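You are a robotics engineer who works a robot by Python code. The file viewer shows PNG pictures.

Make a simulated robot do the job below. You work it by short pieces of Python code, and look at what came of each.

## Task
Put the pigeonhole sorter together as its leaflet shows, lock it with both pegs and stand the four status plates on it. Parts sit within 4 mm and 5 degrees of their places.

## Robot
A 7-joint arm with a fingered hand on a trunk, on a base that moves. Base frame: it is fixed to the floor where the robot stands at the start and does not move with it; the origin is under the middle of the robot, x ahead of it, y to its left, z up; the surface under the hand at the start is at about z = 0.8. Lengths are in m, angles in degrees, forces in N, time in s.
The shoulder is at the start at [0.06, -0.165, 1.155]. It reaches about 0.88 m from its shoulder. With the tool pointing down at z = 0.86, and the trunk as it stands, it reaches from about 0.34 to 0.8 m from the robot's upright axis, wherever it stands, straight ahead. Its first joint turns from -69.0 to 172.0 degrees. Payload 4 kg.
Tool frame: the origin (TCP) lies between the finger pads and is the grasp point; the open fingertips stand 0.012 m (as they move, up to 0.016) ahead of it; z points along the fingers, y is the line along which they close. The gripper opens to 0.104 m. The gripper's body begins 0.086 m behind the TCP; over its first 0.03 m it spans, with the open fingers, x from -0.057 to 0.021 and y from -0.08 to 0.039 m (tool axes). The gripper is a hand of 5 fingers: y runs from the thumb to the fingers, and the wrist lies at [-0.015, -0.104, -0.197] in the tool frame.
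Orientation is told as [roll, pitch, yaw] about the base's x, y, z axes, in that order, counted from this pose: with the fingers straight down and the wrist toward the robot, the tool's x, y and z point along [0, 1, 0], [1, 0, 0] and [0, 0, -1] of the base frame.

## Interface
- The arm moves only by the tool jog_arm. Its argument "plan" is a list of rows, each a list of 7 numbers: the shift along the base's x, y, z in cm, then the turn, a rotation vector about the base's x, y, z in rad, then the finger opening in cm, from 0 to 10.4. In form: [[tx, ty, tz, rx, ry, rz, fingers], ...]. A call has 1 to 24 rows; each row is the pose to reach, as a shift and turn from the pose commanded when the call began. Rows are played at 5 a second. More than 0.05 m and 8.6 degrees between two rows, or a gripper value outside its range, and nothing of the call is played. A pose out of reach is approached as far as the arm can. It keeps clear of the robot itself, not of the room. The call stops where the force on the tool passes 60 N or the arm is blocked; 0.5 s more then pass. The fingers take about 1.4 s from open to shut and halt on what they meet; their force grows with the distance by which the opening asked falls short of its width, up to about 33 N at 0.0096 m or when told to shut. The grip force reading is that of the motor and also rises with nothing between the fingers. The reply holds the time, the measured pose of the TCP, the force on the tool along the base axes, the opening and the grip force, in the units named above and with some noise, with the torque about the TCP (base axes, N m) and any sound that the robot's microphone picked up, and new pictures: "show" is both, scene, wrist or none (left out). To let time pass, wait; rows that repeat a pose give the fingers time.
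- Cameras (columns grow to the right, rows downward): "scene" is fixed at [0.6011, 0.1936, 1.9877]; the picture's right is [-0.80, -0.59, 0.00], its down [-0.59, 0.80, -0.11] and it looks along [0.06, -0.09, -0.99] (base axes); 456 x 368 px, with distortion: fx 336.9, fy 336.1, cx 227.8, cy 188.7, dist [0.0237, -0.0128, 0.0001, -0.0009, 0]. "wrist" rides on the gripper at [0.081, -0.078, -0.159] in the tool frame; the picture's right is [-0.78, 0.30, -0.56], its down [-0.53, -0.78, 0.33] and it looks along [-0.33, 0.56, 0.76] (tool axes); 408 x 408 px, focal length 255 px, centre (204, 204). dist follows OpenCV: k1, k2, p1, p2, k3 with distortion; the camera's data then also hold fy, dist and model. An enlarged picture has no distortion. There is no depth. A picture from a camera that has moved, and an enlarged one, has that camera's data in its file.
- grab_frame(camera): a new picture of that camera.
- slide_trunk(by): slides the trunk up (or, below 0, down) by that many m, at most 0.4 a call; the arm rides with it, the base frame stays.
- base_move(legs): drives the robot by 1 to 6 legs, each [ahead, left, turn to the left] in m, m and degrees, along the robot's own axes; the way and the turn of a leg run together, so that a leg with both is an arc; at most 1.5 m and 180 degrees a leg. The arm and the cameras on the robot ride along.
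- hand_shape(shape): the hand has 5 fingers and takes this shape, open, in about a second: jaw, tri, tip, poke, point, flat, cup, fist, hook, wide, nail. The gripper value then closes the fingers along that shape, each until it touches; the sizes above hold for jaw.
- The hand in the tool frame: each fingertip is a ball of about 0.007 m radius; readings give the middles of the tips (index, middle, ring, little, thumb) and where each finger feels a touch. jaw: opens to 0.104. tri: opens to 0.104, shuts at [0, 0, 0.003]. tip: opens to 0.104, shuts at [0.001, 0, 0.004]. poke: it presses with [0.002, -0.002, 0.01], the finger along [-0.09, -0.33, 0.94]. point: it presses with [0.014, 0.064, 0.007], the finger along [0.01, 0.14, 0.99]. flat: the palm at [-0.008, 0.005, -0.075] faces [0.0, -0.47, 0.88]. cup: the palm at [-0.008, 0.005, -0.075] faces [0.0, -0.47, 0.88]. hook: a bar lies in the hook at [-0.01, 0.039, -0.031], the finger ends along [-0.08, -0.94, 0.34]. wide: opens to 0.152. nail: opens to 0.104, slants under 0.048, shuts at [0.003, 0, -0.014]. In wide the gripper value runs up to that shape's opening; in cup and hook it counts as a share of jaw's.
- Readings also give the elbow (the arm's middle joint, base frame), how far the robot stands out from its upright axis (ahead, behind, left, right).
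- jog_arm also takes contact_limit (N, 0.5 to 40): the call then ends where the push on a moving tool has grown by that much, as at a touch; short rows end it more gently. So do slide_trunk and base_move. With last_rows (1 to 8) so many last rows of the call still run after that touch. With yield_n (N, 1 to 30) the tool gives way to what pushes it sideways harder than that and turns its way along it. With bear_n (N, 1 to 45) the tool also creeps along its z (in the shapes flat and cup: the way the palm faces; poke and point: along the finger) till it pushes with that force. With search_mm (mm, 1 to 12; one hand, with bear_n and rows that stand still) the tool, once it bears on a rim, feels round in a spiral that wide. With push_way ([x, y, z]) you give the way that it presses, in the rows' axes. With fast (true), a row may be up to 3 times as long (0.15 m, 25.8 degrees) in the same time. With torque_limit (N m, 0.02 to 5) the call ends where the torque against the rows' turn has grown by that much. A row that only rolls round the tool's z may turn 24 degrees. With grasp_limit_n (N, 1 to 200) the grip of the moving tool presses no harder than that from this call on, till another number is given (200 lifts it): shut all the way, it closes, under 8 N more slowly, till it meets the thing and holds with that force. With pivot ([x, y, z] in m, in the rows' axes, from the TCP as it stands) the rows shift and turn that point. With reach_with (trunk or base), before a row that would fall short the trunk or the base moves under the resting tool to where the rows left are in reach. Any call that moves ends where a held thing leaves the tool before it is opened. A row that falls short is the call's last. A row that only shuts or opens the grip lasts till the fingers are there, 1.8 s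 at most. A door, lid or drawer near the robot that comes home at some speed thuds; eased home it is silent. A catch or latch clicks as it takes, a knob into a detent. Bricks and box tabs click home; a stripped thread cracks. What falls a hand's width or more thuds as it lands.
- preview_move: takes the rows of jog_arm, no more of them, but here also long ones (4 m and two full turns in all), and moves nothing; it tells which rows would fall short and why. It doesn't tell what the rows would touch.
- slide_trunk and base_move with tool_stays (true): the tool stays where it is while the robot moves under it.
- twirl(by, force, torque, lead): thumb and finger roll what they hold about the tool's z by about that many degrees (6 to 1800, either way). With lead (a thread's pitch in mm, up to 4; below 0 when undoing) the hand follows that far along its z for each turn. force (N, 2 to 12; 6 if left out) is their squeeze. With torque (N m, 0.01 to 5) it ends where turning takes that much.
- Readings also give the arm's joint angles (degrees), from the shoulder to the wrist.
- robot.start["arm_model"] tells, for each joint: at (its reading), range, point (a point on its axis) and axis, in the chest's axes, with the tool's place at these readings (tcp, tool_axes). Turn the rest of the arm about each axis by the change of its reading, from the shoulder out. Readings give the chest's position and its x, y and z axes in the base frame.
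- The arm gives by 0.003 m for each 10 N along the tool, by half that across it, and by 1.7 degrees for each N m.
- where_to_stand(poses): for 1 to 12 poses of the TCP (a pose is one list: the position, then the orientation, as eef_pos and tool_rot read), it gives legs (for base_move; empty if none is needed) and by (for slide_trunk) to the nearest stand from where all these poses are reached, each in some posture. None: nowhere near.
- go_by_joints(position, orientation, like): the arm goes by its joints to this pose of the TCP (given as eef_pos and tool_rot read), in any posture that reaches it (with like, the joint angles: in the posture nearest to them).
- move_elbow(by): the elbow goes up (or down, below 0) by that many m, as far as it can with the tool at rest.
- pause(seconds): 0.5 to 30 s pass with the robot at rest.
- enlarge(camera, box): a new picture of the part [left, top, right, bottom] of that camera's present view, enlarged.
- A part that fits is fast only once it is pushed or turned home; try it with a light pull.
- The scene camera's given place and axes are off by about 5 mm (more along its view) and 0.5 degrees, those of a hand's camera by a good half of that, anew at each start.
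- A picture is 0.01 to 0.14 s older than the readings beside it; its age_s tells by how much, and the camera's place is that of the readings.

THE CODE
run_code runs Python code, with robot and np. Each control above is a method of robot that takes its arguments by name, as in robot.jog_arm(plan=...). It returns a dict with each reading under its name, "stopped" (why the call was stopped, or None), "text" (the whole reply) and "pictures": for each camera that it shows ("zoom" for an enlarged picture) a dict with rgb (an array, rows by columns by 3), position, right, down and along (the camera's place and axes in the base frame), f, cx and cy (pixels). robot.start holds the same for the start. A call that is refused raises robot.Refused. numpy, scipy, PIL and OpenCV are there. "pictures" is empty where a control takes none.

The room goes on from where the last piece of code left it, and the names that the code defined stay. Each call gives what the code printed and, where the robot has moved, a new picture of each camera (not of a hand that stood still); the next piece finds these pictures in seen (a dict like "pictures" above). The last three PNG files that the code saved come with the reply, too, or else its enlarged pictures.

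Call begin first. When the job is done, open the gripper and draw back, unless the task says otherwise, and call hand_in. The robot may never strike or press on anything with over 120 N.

Request:
begin()

```text
The code runs in /workdir/runs/start0.
t: 0.0
eef_pos: [0.4472, 0.1015, 1.1061]
tool_rot: [0.2, 0.1, -0.1]
wrist_force: [0.1, -0.2, -0.3]
moment: [-0.03, -0.01, 0.03]
grip_width: 0.1036
grip_force: 0.1
shape: jaw
fingertips: [[0.0056, 0.0577, 0.0028], [-0.0111, 0.0584, 0.0034], [-0.028, 0.0582, -0.0002], [-0.0423, 0.0565, -0.019], [0.0001, -0.0592, 0.002]]
joint angles: [97.2, 11.2, -69.7, 111.4, -114.1, 111.9, -89.9]
elbow: [0.3954, -0.2135, 1.2059]
trunk travel left (down, up): [-0.65, 0.26]
robot x, y, heading: [0.0, -0.0026, -0.2]
stands out: [0.524, 0.24, 0.24, 0.281]
chest position: [0.0027, -0.0013, 1.1547]
chest axes: [[1.0, 0.0, -0.0027], [0.0, 1.0, 0.001], [0.0027, -0.001, 1.0]]
at 0 s; pictures: scene, wrist
```

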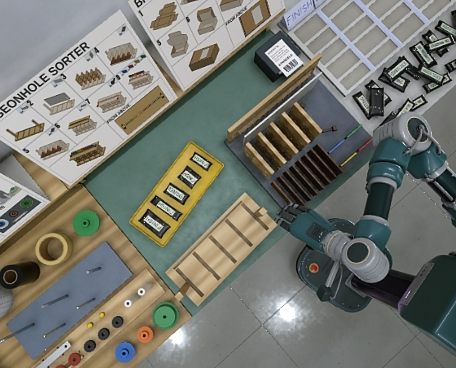

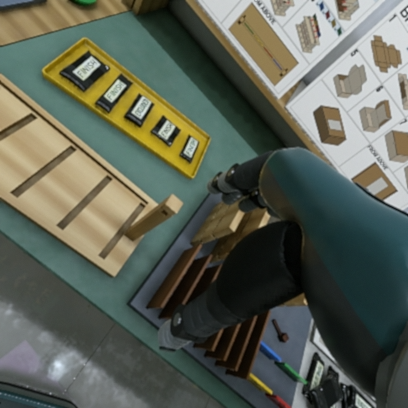

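```python
import PIL.Image as I
def save(p,name,s=1):
    im=I.fromarray(p['rgb'] if isinstance(p,dict) else p)
    if s!=1: im=im.resize((int(im.width*s),int(im.height*s)),I.LANCZOS)
    im.save(name)
r=robot.enlarge(camera='scene',box=[0,10,180,190]); print(r['text']); print(r['pictures']['zoom']['rgb'].shape)
save(r['pictures']['zoom'],'a.png')
r=robot.enlarge(camera='scene',box=[215,45,385,215]); save(r['pictures']['zoom'],'b.png')
r=robot.enlarge(camera='scene',box=[120,135,300,315]); save(r['pictures']['zoom'],'c.png')
print(robot.start.keys()); print(robot.start['arm_model'])
```

```text
2.08 times; it has an f, cx and cy of its own
(373, 456, 3)
dict_keys(['stopped', 'text', 't', 'eef_pos', 'tool_rot', 'wrist_force', 'moment', 'grip_width', 'grip_force', 'shape', 'fingertips', 'joint angles', 'elbow', 'trunk travel left (down, up)', 'robot x, y, heading', 'stands out', 'chest position', 'chest axes', 'pictures', 'arm_model'])
{'at': [97.19, 11.25, -69.72, 111.38, -114.11, 111.91, -89.91], 'range': [[-66.0, 170.0], [-23.0, 147.0], [-147.0, 147.0], [2.0, 144.0], [-164.0, 164.0], [-115.0, 115.0], [-172.0, 172.0]], 'point': [[0.0569, -0.0938, 0.0002], [0.0569, -0.1638, 0.0002], [0.1561, -0.1837, 0.013], [0.3904, -0.2117, 0.0502], [0.3863, -0.1136, 0.0855], [0.3369, 0.0883, 0.1497], [0.3702, 0.0883, 0.1059]], 'axis': [[0.0, -1.0, 0.001], [0.1277, -0.001, -0.9918], [0.9728, -0.195, 0.1255], [-0.1869, -0.3391, 0.922], [-0.2268, 0.9281, 0.2953], [-0.7961, -0.002, -0.6052], [0.6052, -0.0009, -0.7961]], 'slides': [False, False, False, False, False, False, False], 'tcp': [0.4422, 0.1031, -0.0471], 'tool_axes': [[0.0002, 1.0, -0.001], [1.0, -0.0002, 0.0042], [0.0042, -0.001, -1.0]]}
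at 0 s; pictures: a.png, b.png, c.png
```

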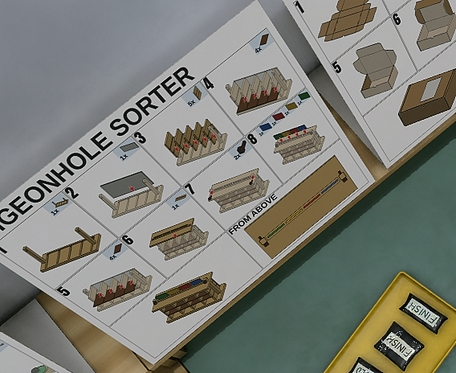

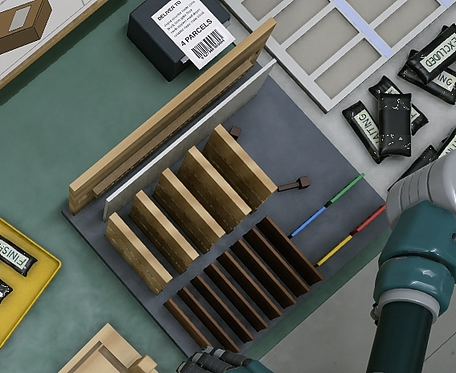

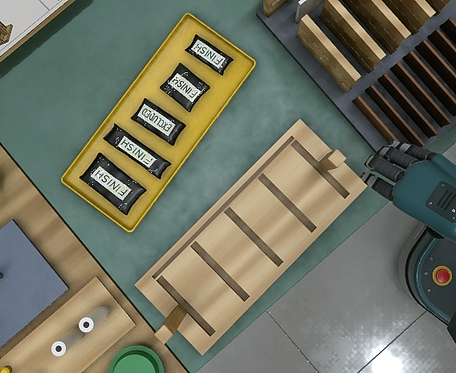

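```python
import cv2
def zoom(cam,box,name=None,s=1,rot=0):
    r=robot.enlarge(camera=cam,box=box); p=r['pictures']['zoom']
    if name:
        im=I.fromarray(p['rgb'])
        if s!=1: im=im.resize((int(im.width*s),int(im.height*s)),I.LANCZOS)
        if rot: im=im.rotate(rot,I.BICUBIC,expand=True)
        im.save(name)
    return p
p=zoom('scene',[0,85,90,160],'a.png',2,-30)
p=zoom('scene',[65,25,155,100],'b.png',2,-30)
p=zoom('scene',[30,115,120,190],'c.png',2,-30)
```

```text
at 0 s; pictures: a.png, b.png, c.png
```

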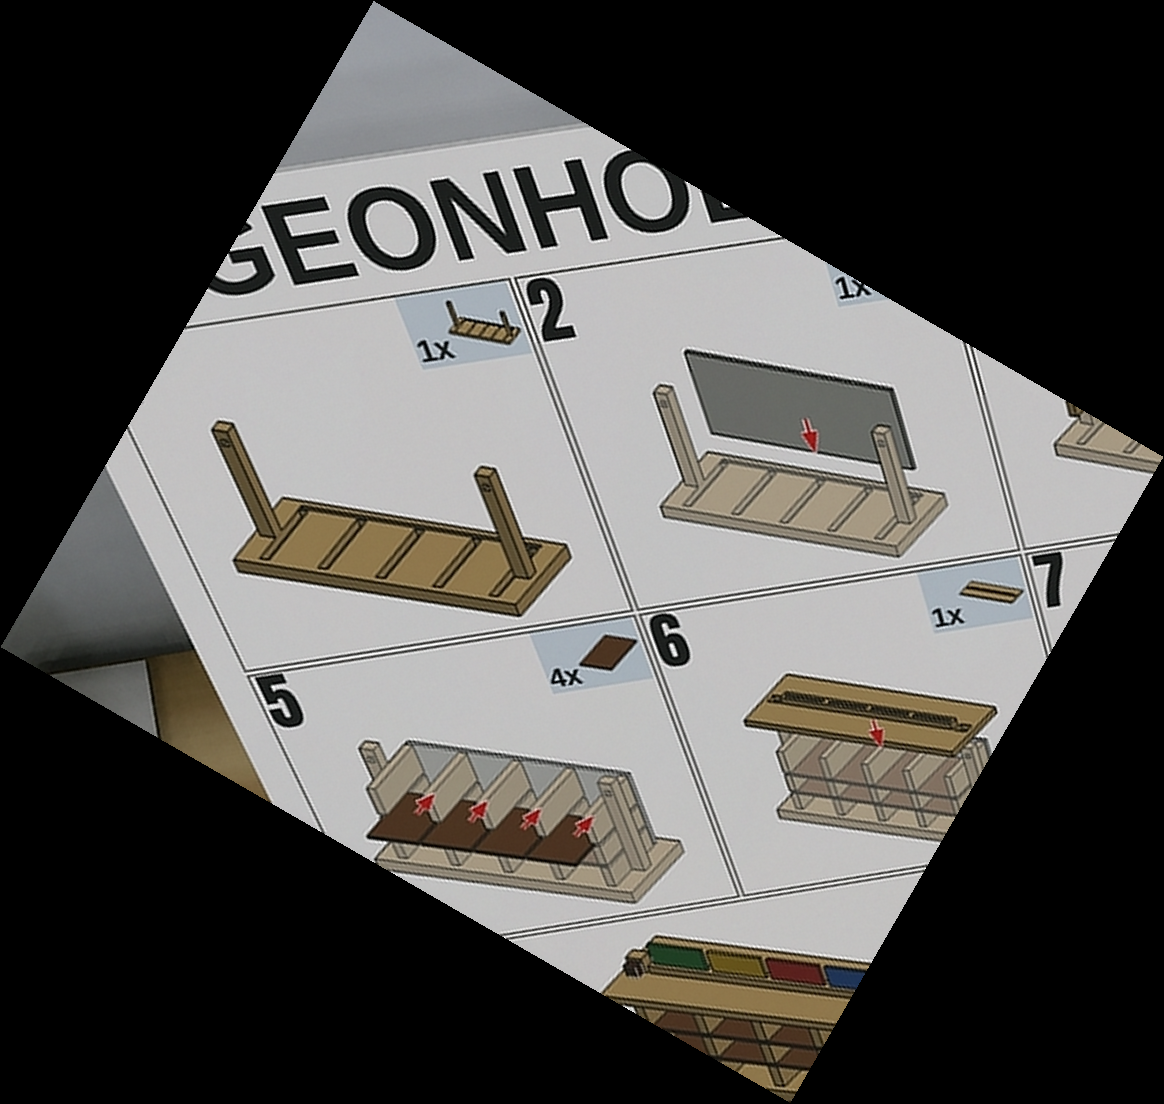

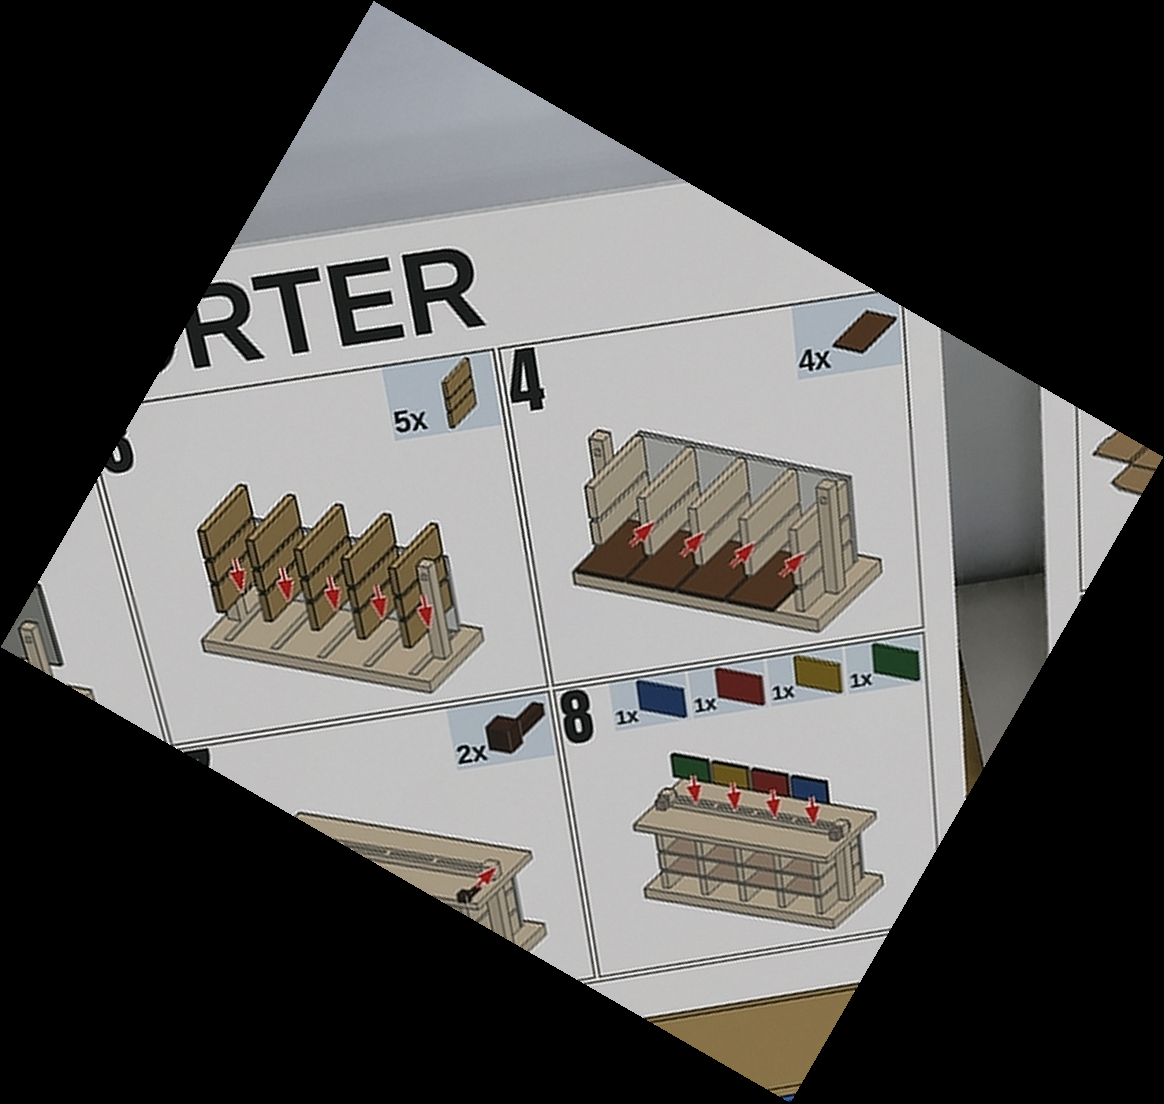

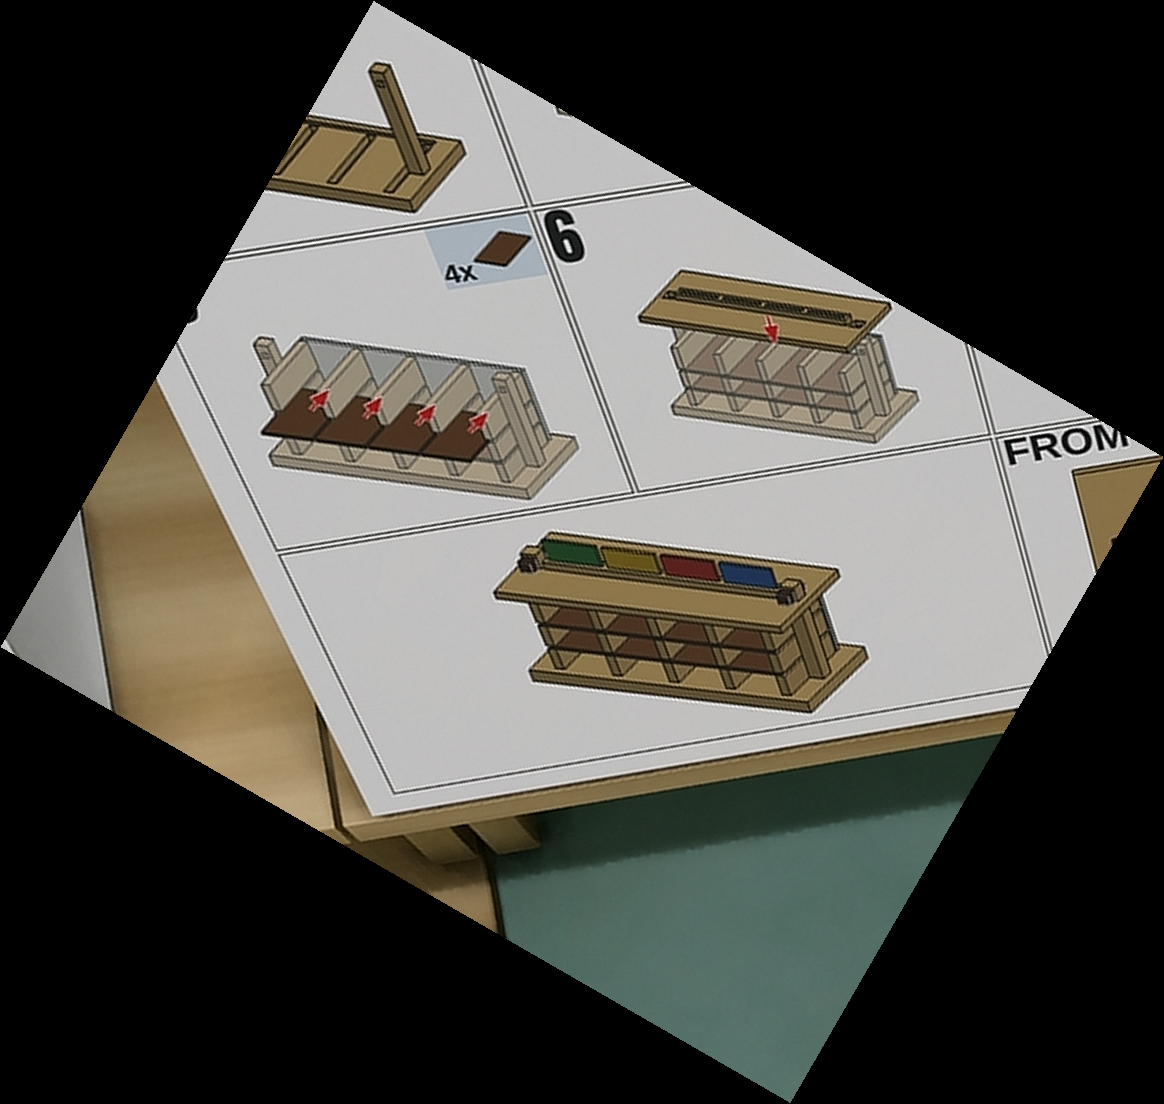

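```python
p=zoom('scene',[85,70,180,150],'a.png',2,-30)
p=zoom('scene',[215,45,305,135],'b.png',2,0)
p=zoom('scene',[285,95,375,185],'c.png',2,0)
```

```text
at 0 s; pictures: a.png, b.png, c.png
```

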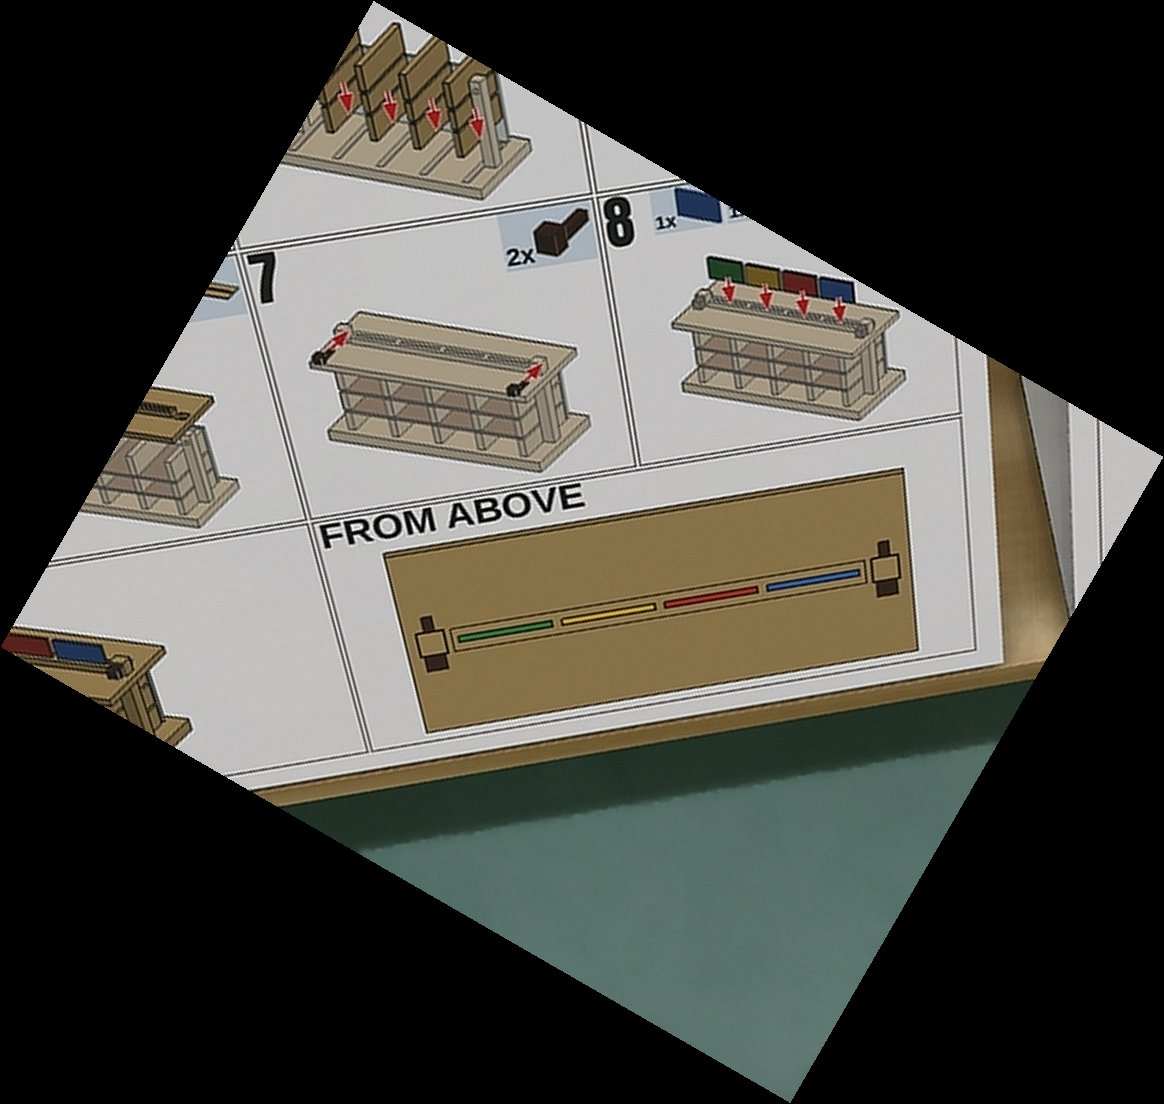

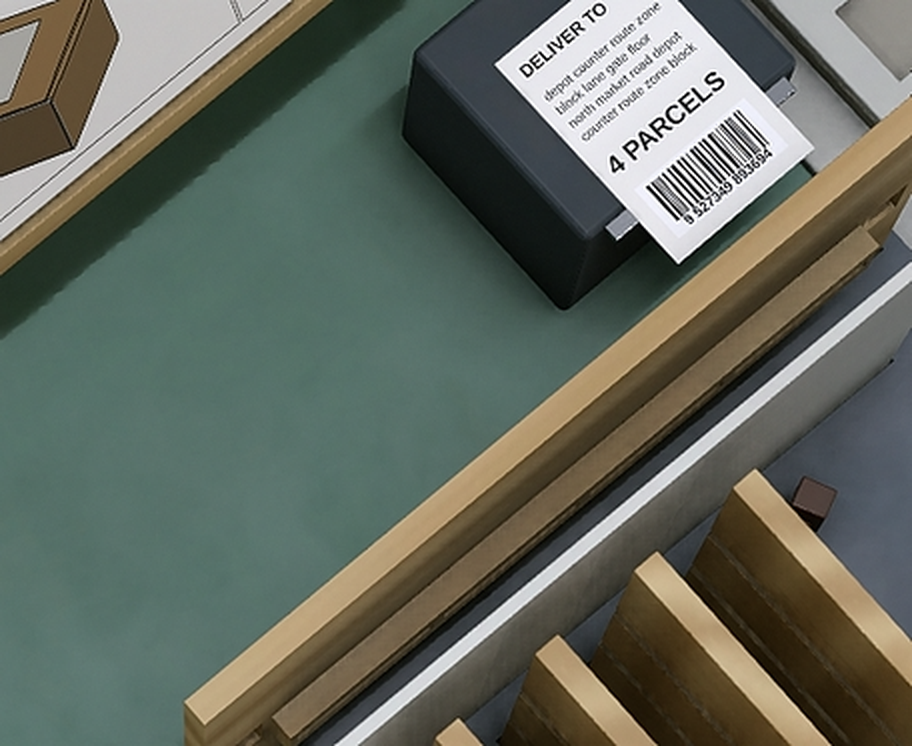

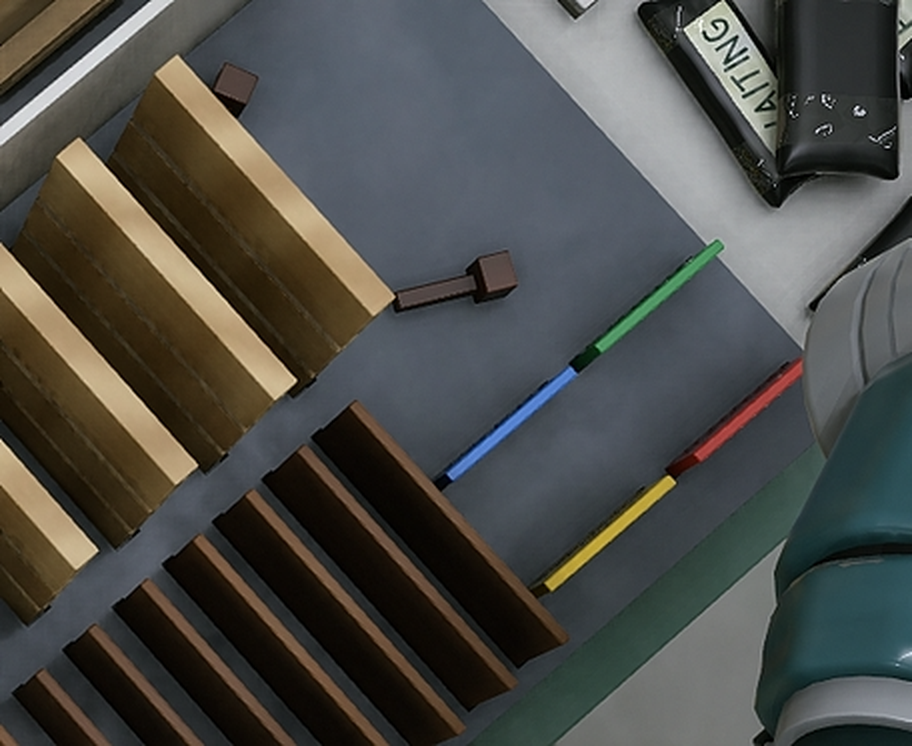

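```python
import time
from scipy.spatial.transform import Rotation as Rot
from PIL import ImageDraw
np.set_printoptions(precision=4,suppress=True,linewidth=150)
R0=np.array([[0,1,0],[1,0,0],[0,0,-1.]]).T
def rpy2R(a): return Rot.from_euler('xyz',a,degrees=True).as_matrix()@R0
def R2rpy(R): return Rot.from_matrix(R@R0.T).as_euler('xyz',degrees=True)
def camM(p): return np.array([p['right'],p['down'],p['along']],float)
def proj(p,X):
    X=np.atleast_2d(np.array(X,float)); c=(X-np.array(p['position']))@camM(p).T
    x=c[:,0]/c[:,2]; y=c[:,1]/c[:,2]
    d=p.get('dist')
    if d is not None:
        k1,k2,p1,p2,k3=d; r2=x*x+y*y; f=1+k1*r2+k2*r2*r2+k3*r2**3
        x,y=x*f+2*p1*x*y+p2*(r2+2*x*x), y*f+p1*(r2+2*y*y)+2*p2*x*y
    return np.c_[p['f']*x+p['cx'],p.get('fy',p['f'])*y+p['cy']]
def ray(p,u,v):
    x=(u-p['cx'])/p['f']; y=(v-p['cy'])/p.get('fy',p['f'])
    d=camM(p).T@np.array([x,y,1.]); return np.array(p['position']),d/np.linalg.norm(d)
def onpl(p,u,v,val,ax=2):
    o,d=ray(p,u,v); return o+d*(val-o[ax])/d[ax]
def tri(obs):
    A=np.zeros((3,3));b=np.zeros(3)
    for p,u,v in obs:
        o,d=ray(p,u,v); M=np.eye(3)-np.outer(d,d);A+=M;b+=M@o
    X=np.linalg.solve(A,b)
    return X,[proj(p,X)[0]-[u,v] for p,u,v in obs]
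def ortho(p,z,xr,yr,res=0.0005,name=None,grid=0.02):
    # x up, y left
    xs=np.arange(xr[1],xr[0],-res); ys=np.arange(yr[1],yr[0],-res)
    Y,X=np.meshgrid(ys,xs); uv=proj(p,np.c_[X.ravel(),Y.ravel(),np.full(X.size,z)]).astype(np.float32)
    im=cv2.remap(p['rgb'],uv[:,0].reshape(X.shape),uv[:,1].reshape(X.shape),cv2.INTER_CUBIC)
    if name:
        J=I.fromarray(im); d=ImageDraw.Draw(J)
        if grid:
            for x in np.arange(np.ceil(xr[0]/grid)*grid,xr[1],grid):
                v=(xr[1]-x)/res; d.line([0,v,8,v],fill=(255,0,0)); d.text((10,v-5),'%.0f'%(x*1000),fill=(255,255,0))
            for y in np.arange(np.ceil(yr[0]/grid)*grid,yr[1],grid):
                u=(yr[1]-y)/res; d.line([u,0,u,8],fill=(255,0,0)); d.text((u-8,10),'%.0f'%(y*1000),fill=(255,255,0))
            for x in np.arange(np.ceil(xr[0]/grid)*grid,xr[1],grid):
                for y in np.arange(np.ceil(yr[0]/grid)*grid,yr[1],grid):
                    u=(yr[1]-y)/res;v=(xr[1]-x)/res; d.point([(u,v),(u+1,v),(u-1,v),(u,v+1),(u,v-1)],fill=(255,0,0))
        J.save(name)
    return im
ps=robot.grab_frame(camera='scene')['pictures']['scene']
print({k:v for k,v in ps.items() if k!='rgb'})
pw=robot.grab_frame(camera='wrist')['pictures']['wrist']
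print({k:v for k,v in pw.items() if k!='rgb'})
ortho(ps,0.8,(0.25,1.1),(-0.55,0.65),0.001,'a.png',0.05)
pb=zoom('scene',[160,180,300,320]); print({k:v for k,v in pb.items() if k!='rgb'})
ortho(pb,0.82,(0.48,0.76),(-0.02,0.48),0.0005,'b.png')
pr=zoom('scene',[215,45,385,215])
ortho(pr,0.82,(0.38,0.8),(-0.48,0.02),0.0005,'c.png');
```

```text
{'position': array([0.6011, 0.1936, 1.9877]), 'right': array([-0.8047, -0.5937,  0.    ]), 'down': array([-0.5903,  0.8002, -0.1058]), 'along': array([ 0.0628, -0.0851, -0.9944]), 'f': 336.9, 'cx': 227.8, 'cy': 188.7, 'fy': 336.1, 'dist': array([ 0.0237, -0.0128,  0.0001, -0.0009,  0.    ]), 'model': 'radial', 'age_s': 0.099}
{'position': array([0.3709, 0.1824, 1.2679]), 'right': array([ 0.2962, -0.7764,  0.5563]), 'down': array([-0.7772, -0.5344, -0.3321]), 'along': array([ 0.5552, -0.3338, -0.7618]), 'f': 255.3, 'cx': 204.0, 'cy': 204.0, 'age_s': 0.117}
{'position': array([0.6011, 0.1936, 1.9877]), 'right': array([-0.8047, -0.5937,  0.    ]), 'down': array([-0.5903,  0.8002, -0.1058]), 'along': array([ 0.0628, -0.0851, -0.9944]), 'f': 897.5, 'cx': 222.0, 'cy': 23.0, 'age_s': 0.099}
at 0 s; pictures: a.png, b.png, c.png
```

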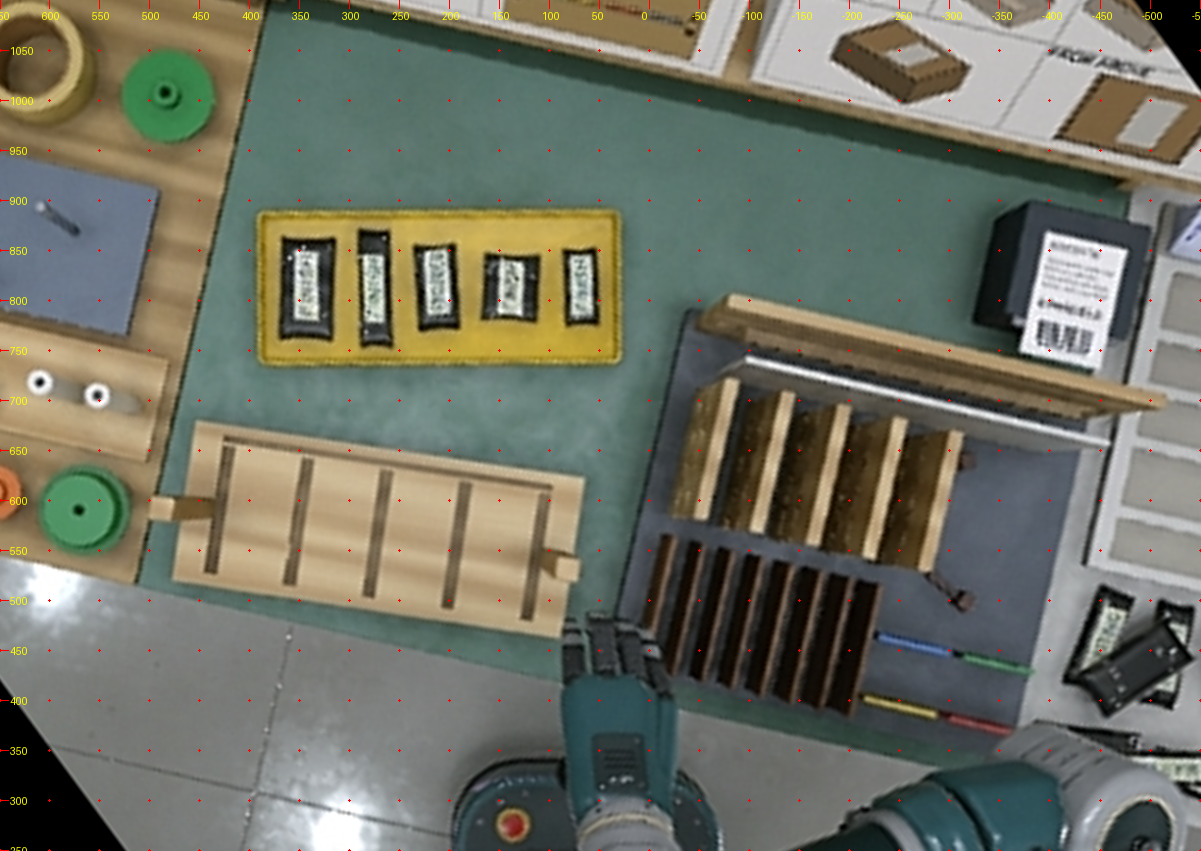

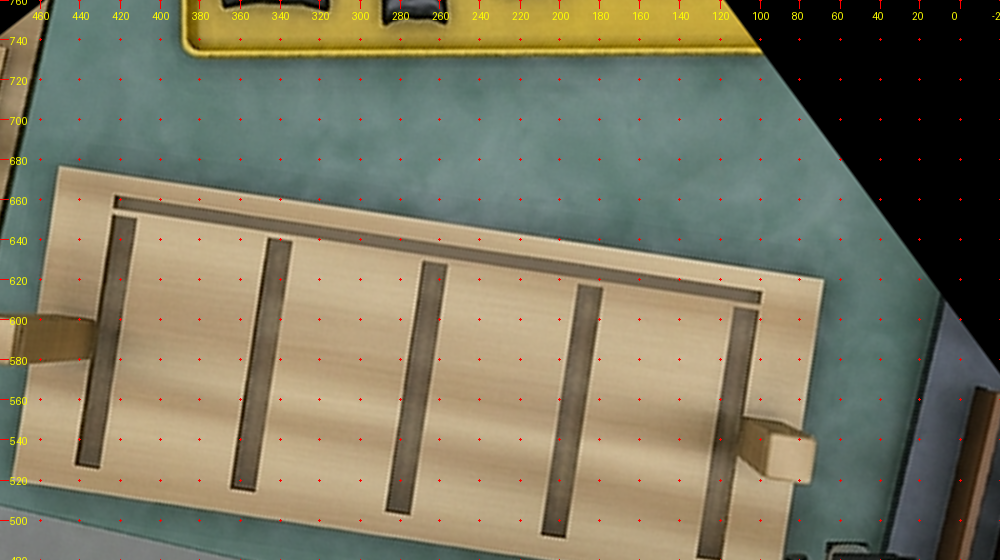

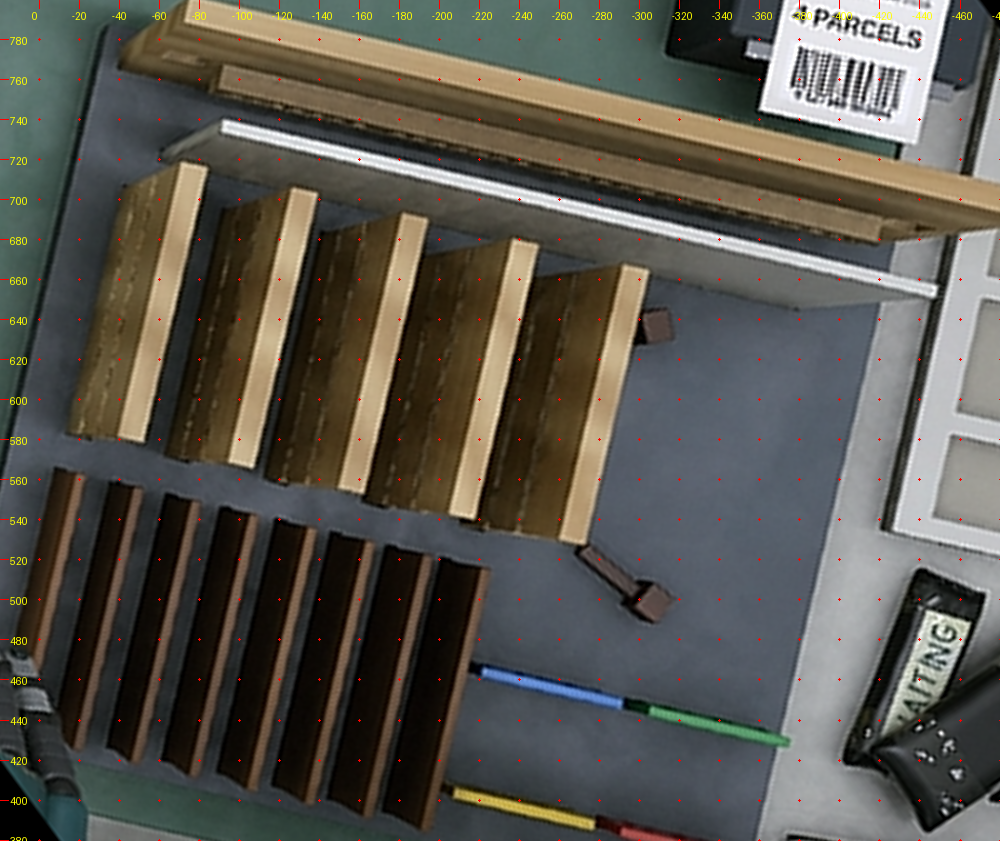

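```python
L=[]
for i in range(6):
    r=robot.pause(seconds=0.5); L.append(list(r['eef_pos'])+list(r['tool_rot'])+list(r['wrist_force']))
print(np.array(L)); print(r['text']); print(r['eef_pos'],type(r['eef_pos']))
for i in range(3):
    p=robot.grab_frame(camera='wrist'); print(p['text'], p['pictures']['wrist']['position'],p['pictures']['wrist']['along'])
zoom('scene',[270,190,400,300],'a.png',2)
zoom('wrist',[130,130,408,408],'b.png',2);
```

```text
[[ 0.4473  0.102   1.1059  0.2     0.1    -0.1    -1.     -0.3    -0.3   ]
 [ 0.448   0.0999  1.1055  0.2     0.1    -0.1    -0.3     0.      0.8   ]
 [ 0.448   0.0998  1.1055  0.2     0.1    -0.1    -0.1    -1.     -0.5   ]
 [ 0.448   0.0998  1.1056  0.2     0.1    -0.1    -0.3     0.1     0.8   ]
 [ 0.448   0.0998  1.1056  0.2     0.1    -0.1     1.     -0.4     0.    ]
 [ 0.448   0.0998  1.1056  0.2     0.1    -0.1     0.4     0.7    -0.6   ]]
t: 3.1
eef_pos: [0.448, 0.0998, 1.1056]
tool_rot: [0.2, 0.1, -0.1]
wrist_force: [0.4, 0.7, -0.6]
mean force: [0.59, -0.19, -0.31]
moment: [0.0, 0.01, 0.0]
grip_width: 0.1036
grip_force: 0.0
shape: jaw
fingertips: [[0.0056, 0.0577, 0.0028], [-0.0111, 0.0584, 0.0034], [-0.028, 0.0582, -0.0002], [-0.0423, 0.0565, -0.019], [0.0001, -0.0592, 0.002]]
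joint angles: [97.1, 11.2, -69.7, 111.3, -114.1, 111.9, -89.9]
elbow: [0.3954, -0.2135, 1.2059]
trunk travel left (down, up): [-0.65, 0.26]
robot x, y, heading: [0.0, -0.0026, -0.2]
stands out: [0.524, 0.24, 0.24, 0.281]
chest position: [0.0027, -0.0013, 1.1547]
chest axes: [[1.0, 0.0, -0.0027], [0.0, 1.0, 0.001], [0.0027, -0.001, 1.0]]
[0.448, 0.0998, 1.1056] <class 'list'>
taken [0.371  0.1828 1.2677] [ 0.5544 -0.3331 -0.7627]
taken [0.371  0.1828 1.2677] [ 0.5544 -0.3331 -0.7627]
taken [0.371  0.1828 1.2677] [ 0.5544 -0.3331 -0.7627]
at 3 s; pictures: scene, wrist, a.png, b.png
```

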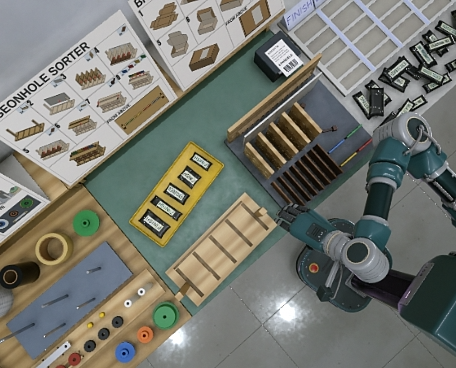

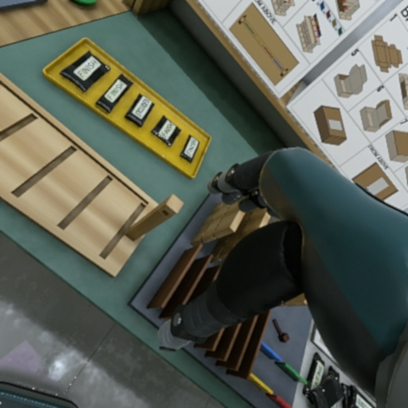

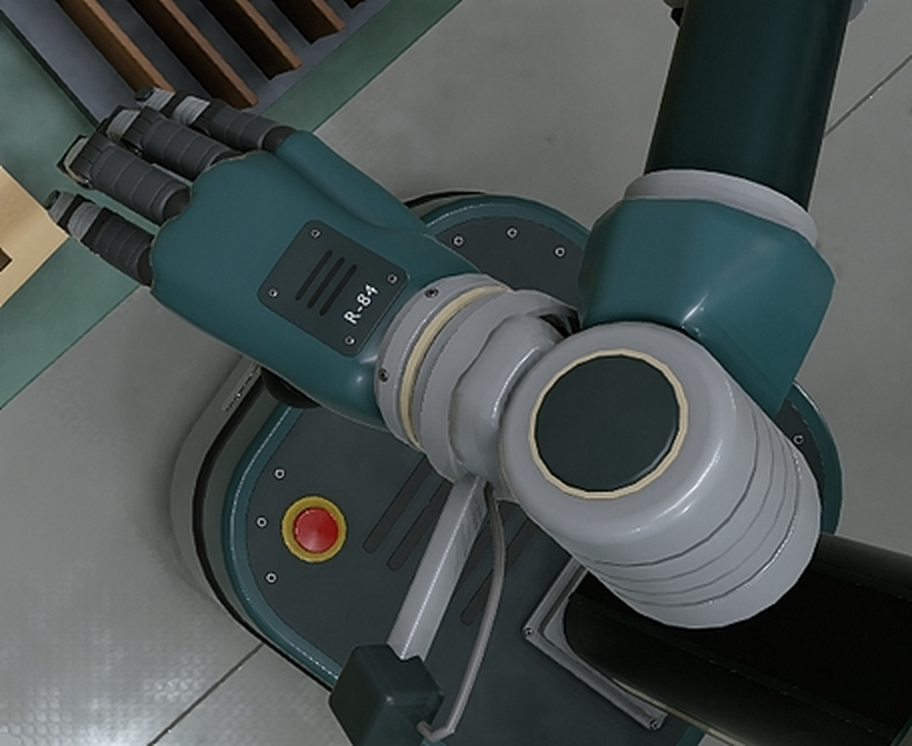

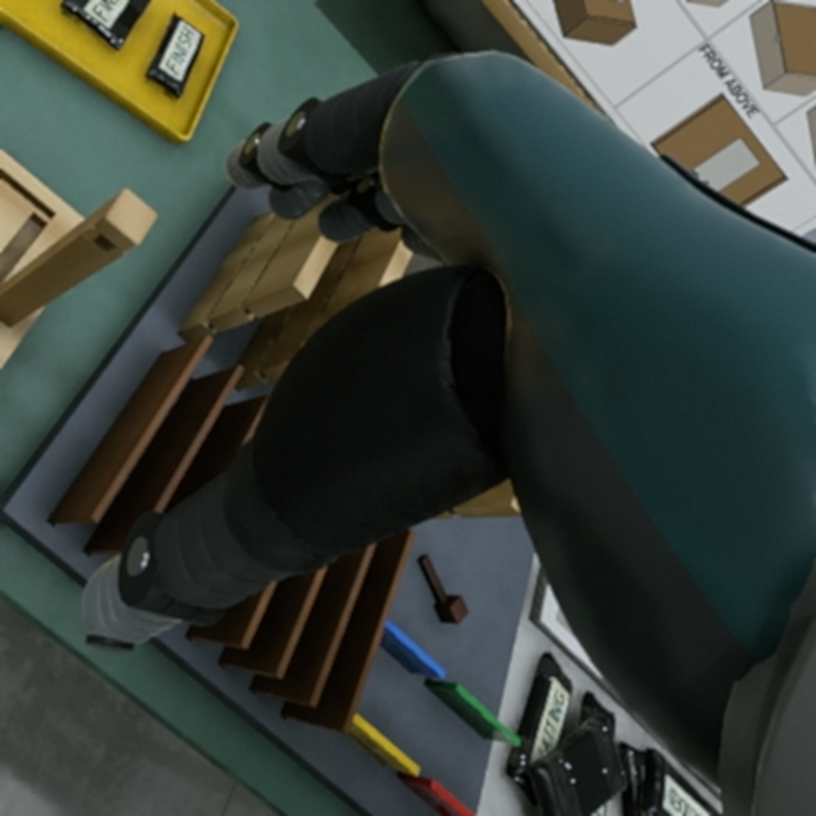

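```python
class S: pass
st=S(); st.p=np.array([0.4475,0.1015,1.1058]); st.R=rpy2R([0.2,0.1,-0.1]); st.g=10.4; st.last=None
LOG=[]
def meas(r): return np.array(r['eef_pos']),rpy2R(r['tool_rot'])
def brief(r):
    s='t%.0f pos %s rot %s F %s M %s w %.4f gf %.1f'%(r['t'],r['eef_pos'],r['tool_rot'],r.get('mean force',r['wrist_force']),r['moment'],r['grip_width'],r['grip_force'])
    if r['stopped']: s+=' STOP:'+str(r['stopped'])
    for k in r:
        if k not in robot.start and k not in ('mean force',): s+=' | %s: %s'%(k,r[k])
    return s
def rows_to(p0,R0_,p1,R1,g0,g1,step=0.04,astep=7):
    dp=np.array(p1)-p0; rv=Rot.from_matrix(R1@R0_.T).as_rotvec()
    n=max(1,int(np.ceil(np.linalg.norm(dp)/step-1e-9)),int(np.ceil(np.degrees(np.linalg.norm(rv))/astep-1e-9)))
    return [(p0+dp*k/n,Rot.from_rotvec(rv*k/n).as_matrix()@R0_,g1) for k in range(1,n+1)]
def play(poses,verbose=True,**kw):
    r=None
    for i in range(0,len(poses),24):
        ch=poses[i:i+24]
        plan=[[float(v) for v in list((p-st.p)*100)+list(Rot.from_matrix(R@st.R.T).as_rotvec())+[g]] for p,R,g in ch]
        r=robot.jog_arm(plan=plan,**kw); st.last=r
        pm,Rm=meas(r)
        st.g=ch[-1][2]
        ep=np.linalg.norm(pm-ch[-1][0]); ea=np.degrees(Rot.from_matrix(Rm@ch[-1][1].T).magnitude())
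        if r['stopped'] or 'bear_n' in kw or 'yield_n' in kw or ep>0.008 or ea>3:
            st.p,st.R=pm,(Rm if ea>1.5 else ch[-1][1])
            if verbose or r['stopped']: print('resync',brief(r),'ep %.4f ea %.1f'%(ep,ea))
            return r
        st.p,st.R=np.array(ch[-1][0]),ch[-1][1]
        LOG.append((st.p.copy(),st.R.copy(),pm,Rm))
    if verbose: print(brief(r),'err mm',np.round((pm-st.p)*1000,1))
    return r
def go(p=None,R=None,g=None,step=0.04,astep=7,hold=0,**kw):
    p=st.p if p is None else np.array(p,float)
    if R is None: R=st.R
    R=np.array(R,float)
    if R.shape==(3,): R=rpy2R(R)
    g=st.g if g is None else g
    P=rows_to(st.p,st.R,p,R,st.g,g,step,astep); P+= [P[-1]]*hold
    return play(P,**kw)
def prev(p,R):
    R=np.array(R,float)
    if R.shape==(3,): R=rpy2R(R)
    return robot.preview_move(plan=[[float(v) for v in list((np.array(p)-st.p)*100)+list(Rot.from_matrix(R@st.R.T).as_rotvec())+[st.g]]])['text']
def cam_in_tool(p,pos,R): return R.T@(np.array(p['position'])-pos), camM(p)@R
def wp(): return robot.grab_frame(camera='wrist')['pictures']['wrist']
for tgt in [([0.50,0.10,1.10],[0,0,0]),([0.50,0.15,1.08],[0,0,0]),([0.50,0.20,1.06],[0,0,10])]:
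    r=go(*tgt,hold=2); p=wp(); print(cam_in_tool(p,st.p,st.R)); print(cam_in_tool(p,*meas(r))[0], r['joint angles'], r['chest position'],r['robot x, y, heading'])
```

```text
t5 pos [0.4967, 0.1005, 1.1016] rot [-0.3, -0.1, 0.1] F [0.12, 0.0, 0.0] M [0.01, 0.0, -0.01] w 0.1036 gf 0.0 | joints allow a turn about the tool's z of: [120.0, -60.0] err mm [-3.3  0.5  1.6]
(array([ 0.0843, -0.0805, -0.1617]), array([[-0.7737,  0.2974, -0.5595],
       [-0.5369, -0.7767,  0.3295],
       [-0.3365,  0.5553,  0.7605]]))
[ 0.0831 -0.0768 -0.1607] [104.1, 13.8, -80.2, 103.8, -111.0, 99.1, -93.8] [0.0033, -0.0011, 1.1556] [0.0, -0.0026, -0.2]
t7 pos [0.4986, 0.1522, 1.0784] rot [-0.3, -0.1, 0.1] F [0.18, 0.34, -0.03] M [-0.03, -0.01, 0.02] w 0.1036 gf 0.0 | joints allow a turn about the tool's z of: [90.0, -70.0] err mm [-1.4  2.2 -1.6]
(array([ 0.0856, -0.0776, -0.1586]), array([[-0.7725,  0.2977, -0.5609],
       [-0.538 , -0.7759,  0.3294],
       [-0.3371,  0.5563,  0.7595]]))
[ 0.0827 -0.0758 -0.1608] [103.0, 5.6, -82.8, 97.4, -113.5, 97.5, -91.5] [0.0034, -0.0008, 1.1556] [0.0, -0.0026, -0.2]
t8 pos [0.4984, 0.201, 1.0607] rot [-0.2, -0.1, 10.3] F [0.27, 0.82, 0.07] M [0.01, -0.03, -0.02] w 0.1036 gf 0.1 | joints allow a turn about the tool's z of: [70.0, -60.0] err mm [-1.6  1.   0.7]
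(array([ 0.083 , -0.0775, -0.1613]), array([[-0.7733,  0.2995, -0.5589],
       [-0.5394, -0.7741,  0.3315],
       [-0.3334,  0.5578,  0.7601]]))
[ 0.0816 -0.0754 -0.161 ] [101.1, 0.8, -84.2, 92.9, -115.5, 90.1, -99.0] [0.0034, -0.0007, 1.1556] [0.0, -0.0026, -0.2]
at 8 s; pictures: scene, wrist
```

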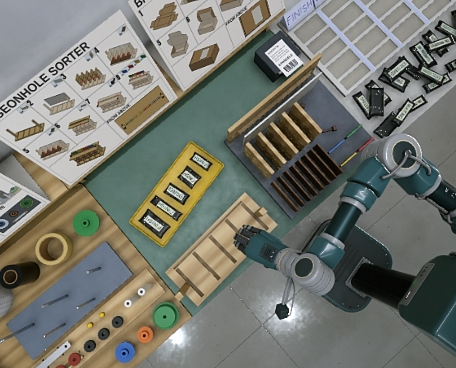

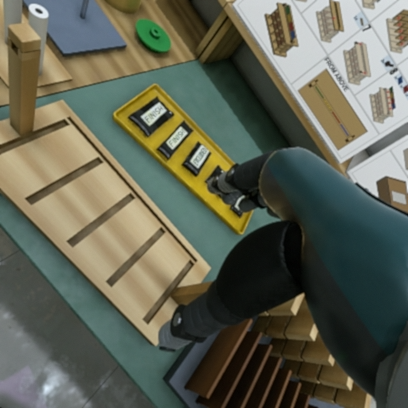

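```python
def mosaic(n=3,box=(0,0,408,408),cam='wrist'):
    base=robot.grab_frame(camera=cam)['pictures'][cam]
    w=408//n
    W=int((box[2]-box[0])*n);H=int((box[3]-box[1])*n)
    out=np.zeros((H,W,3),np.uint8); P=None
    for y in range(box[1],box[3],w):
        for x in range(box[0],box[2],w):
            x0=min(x,408-w);y0=min(y,408-w)
            z=robot.enlarge(camera=cam,box=[x0,y0,x0+w,y0+w])['pictures']['zoom']
            ox=(x0-box[0])*n; oy=(y0-box[1])*n
            if P is None:
                P={k:v for k,v in z.items() if k!='rgb'}; P['cx']=z['cx']+ox; P['cy']=z['cy']+oy
            else:
                if abs(P['cx']-z['cx']-ox)>0.3 or abs(P['cy']-z['cy']-oy)>0.3: print('mis',P['cx']-z['cx']-ox,P['cy']-z['cy']-oy)
            xs=max(0,-ox);ys=max(0,-oy)
            im=z['rgb'][ys:,xs:][:H-oy-ys,:W-ox-xs]
            out[oy+ys:oy+ys+im.shape[0],ox+xs:ox+xs+im.shape[1]]=im
    P['rgb']=out; P['cmd']=(st.p.copy(),st.R.copy()); P['meas']=meas(st.last); P['q']=st.last['joint angles']
    return P
t=time.time(); V=[mosaic(3)]; print(time.time()-t); print({k:v for k,v in V[0].items() if k!='rgb'})
save(V[0],'a.png')
```

```text
3.8597395420074463
{'position': array([0.4093, 0.2683, 1.2213]), 'right': array([ 0.4292, -0.7095,  0.5589]), 'down': array([-0.6687, -0.6656, -0.3315]), 'along': array([ 0.6072, -0.2315, -0.7601]), 'f': 765.9, 'cx': 612.0, 'cy': 612.0, 'age_s': 0.099, 'cmd': (array([0.5 , 0.2 , 1.06]), array([[-0.1736,  0.9848, -0.    ],
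       [ 0.9848,  0.1736, -0.    ],
       [-0.    ,  0.    , -1.    ]])), 'meas': (array([0.4984, 0.201 , 1.0607]), array([[-0.1788,  0.9839,  0.0023],
       [ 0.9839,  0.1788, -0.0031],
       [-0.0035,  0.0017, -1.    ]])), 'q': [101.1, 0.8, -84.2, 92.9, -115.5, 90.1, -99.0]}
at 8 s; pictures: a.png
```

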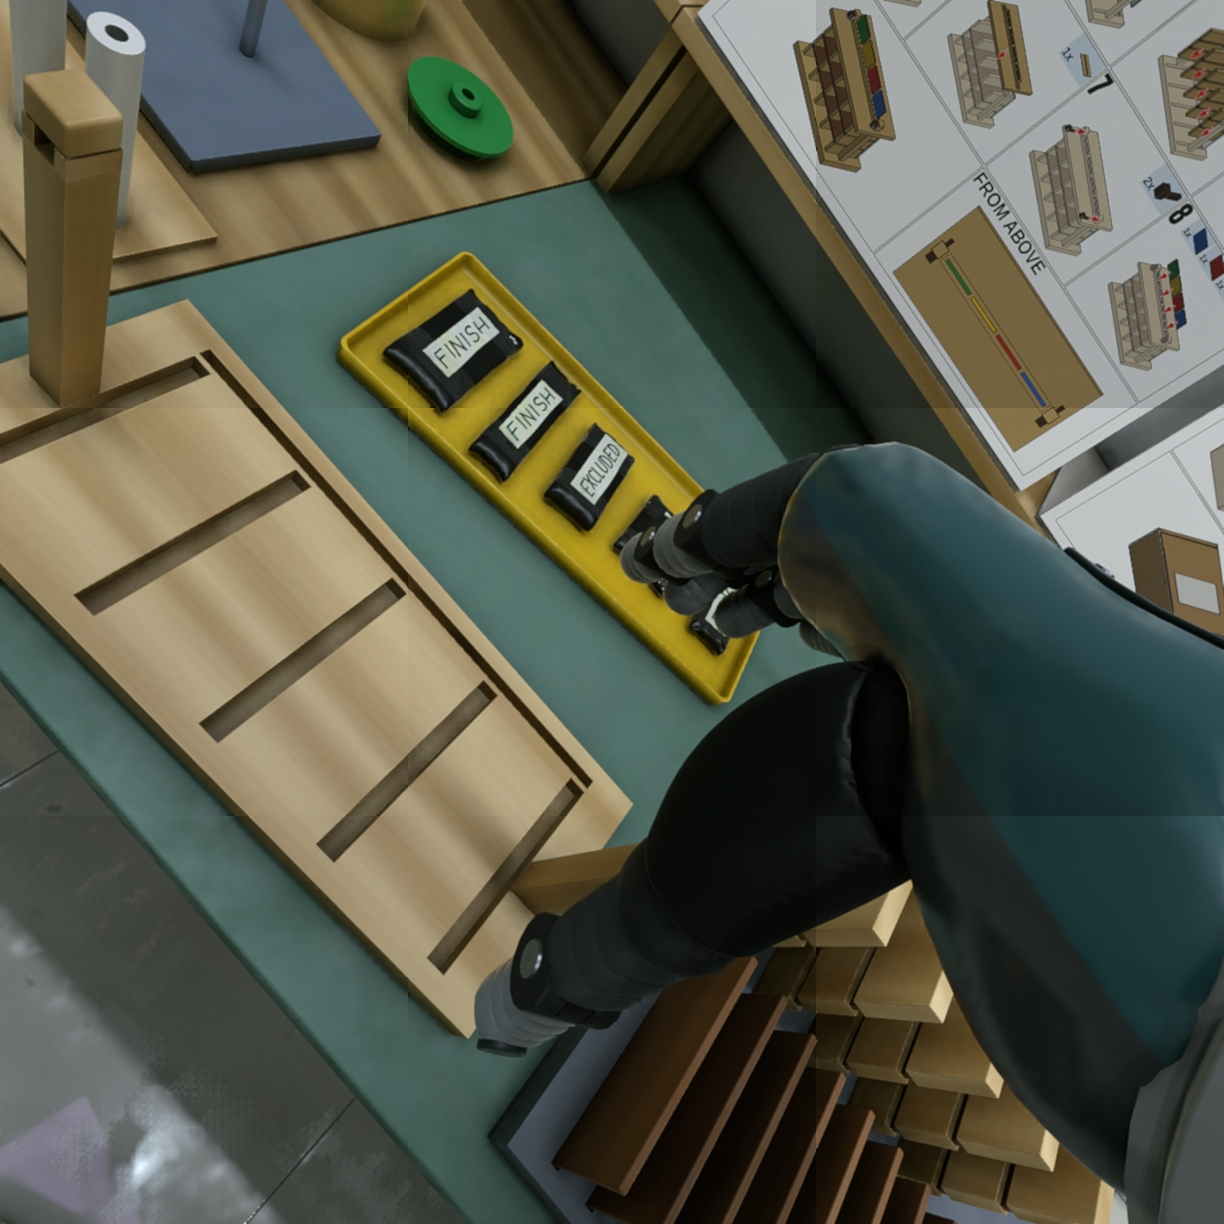

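```python
views=[([0.55,0.24,1.10],[0,0,40]),([0.56,0.10,1.09],[0,0,20]),([0.58,0.12,1.12],[10,0,-15]),([0.52,0.0,1.10],[0,-15,-10])]
for v in views:
    print(prev(*v))
    r=go(*v,hold=2); print(r['joint angles']); V.append(mosaic(3))
def sheet(ims,name,cols=2,s=0.5):
    ims=[cv2.resize(i['rgb'] if isinstance(i,dict) else i,None,fx=s,fy=s,interpolation=cv2.INTER_AREA) for i in ims]
    h=max(i.shape[0] for i in ims);w=max(i.shape[1] for i in ims);rows=(len(ims)+cols-1)//cols
    o=np.zeros((rows*h,cols*w,3),np.uint8)
    for k,i in enumerate(ims): o[k//cols*h:k//cols*h+i.shape[0],k%cols*w:k%cols*w+i.shape[1]]=i
    I.fromarray(o).save(name)
sheet(V[1:5],'a.png')
```

```text
every row is in reach
fingertips at the last pose, as now bent (base frame): [[0.59, 0.282, 1.097], [0.602, 0.27, 1.097], [0.613, 0.257, 1.101], [0.621, 0.244, 1.12], [0.504, 0.203, 1.098]]
t9 pos [0.5494, 0.241, 1.1014] rot [-0.2, 0.0, 40.3] F [0.1, -0.01, -0.16] M [0.0, 0.0, 0.01] w 0.1036 gf 0.1 | joints allow a turn about the tool's z of: [70.0, -20.0] err mm [-0.6  1.   1.4]
[100.4, -1.4, -78.4, 75.2, -105.6, 74.2, -141.4]
every row is in reach
fingertips at the last pose, as now bent (base frame): [[0.612, 0.126, 1.087], [0.619, 0.11, 1.087], [0.624, 0.094, 1.091], [0.628, 0.08, 1.11], [0.504, 0.08, 1.088]]
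t11 pos [0.5594, 0.1021, 1.0901] rot [-0.2, -0.2, 19.9] F [-0.06, -0.64, -0.01] M [0.01, 0.03, -0.01] w 0.1036 gf 0.1 | joints allow a turn about the tool's z of: [120.0, -40.0] err mm [-0.6  2.1  0.1]
[100.5, 17.8, -80.2, 95.1, -110.6, 82.2, -122.0]
every row is in reach
fingertips at the last pose, as now bent (base frame): [[0.637, 0.112, 1.119], [0.634, 0.095, 1.115], [0.629, 0.079, 1.116], [0.623, 0.062, 1.132], [0.523, 0.136, 1.118]]
t12 pos [0.5792, 0.1192, 1.1195] rot [10.0, -0.1, -15.0] F [-0.58, -0.39, 0.27] M [-0.03, -0.01, 0.03] w 0.1036 gf 0.0 | joints allow a turn about the tool's z of: [80.0, -70.0] err mm [-0.8 -0.8 -0.5]
[104.1, 9.7, -80.5, 87.0, -114.6, 94.7, -87.6]
every row is in reach
fingertips at the last pose, as now bent (base frame): [[0.576, -0.003, 1.113], [0.575, -0.02, 1.112], [0.571, -0.037, 1.116], [0.561, -0.05, 1.134], [0.464, 0.01, 1.083]]
t14 pos [0.5196, 0.0003, 1.0978] rot [-0.2, -14.9, -9.8] F [-0.45, -0.3, -0.29] M [-0.03, 0.0, -0.02] w 0.1036 gf 0.0 | joints allow a turn about the tool's z of: [290.0, -70.0] err mm [-0.4  0.3 -2.2]
[106.9, 27.8, -87.2, 119.1, -123.4, 100.7, -84.5]
at 14 s; pictures: scene, wrist, a.png
```

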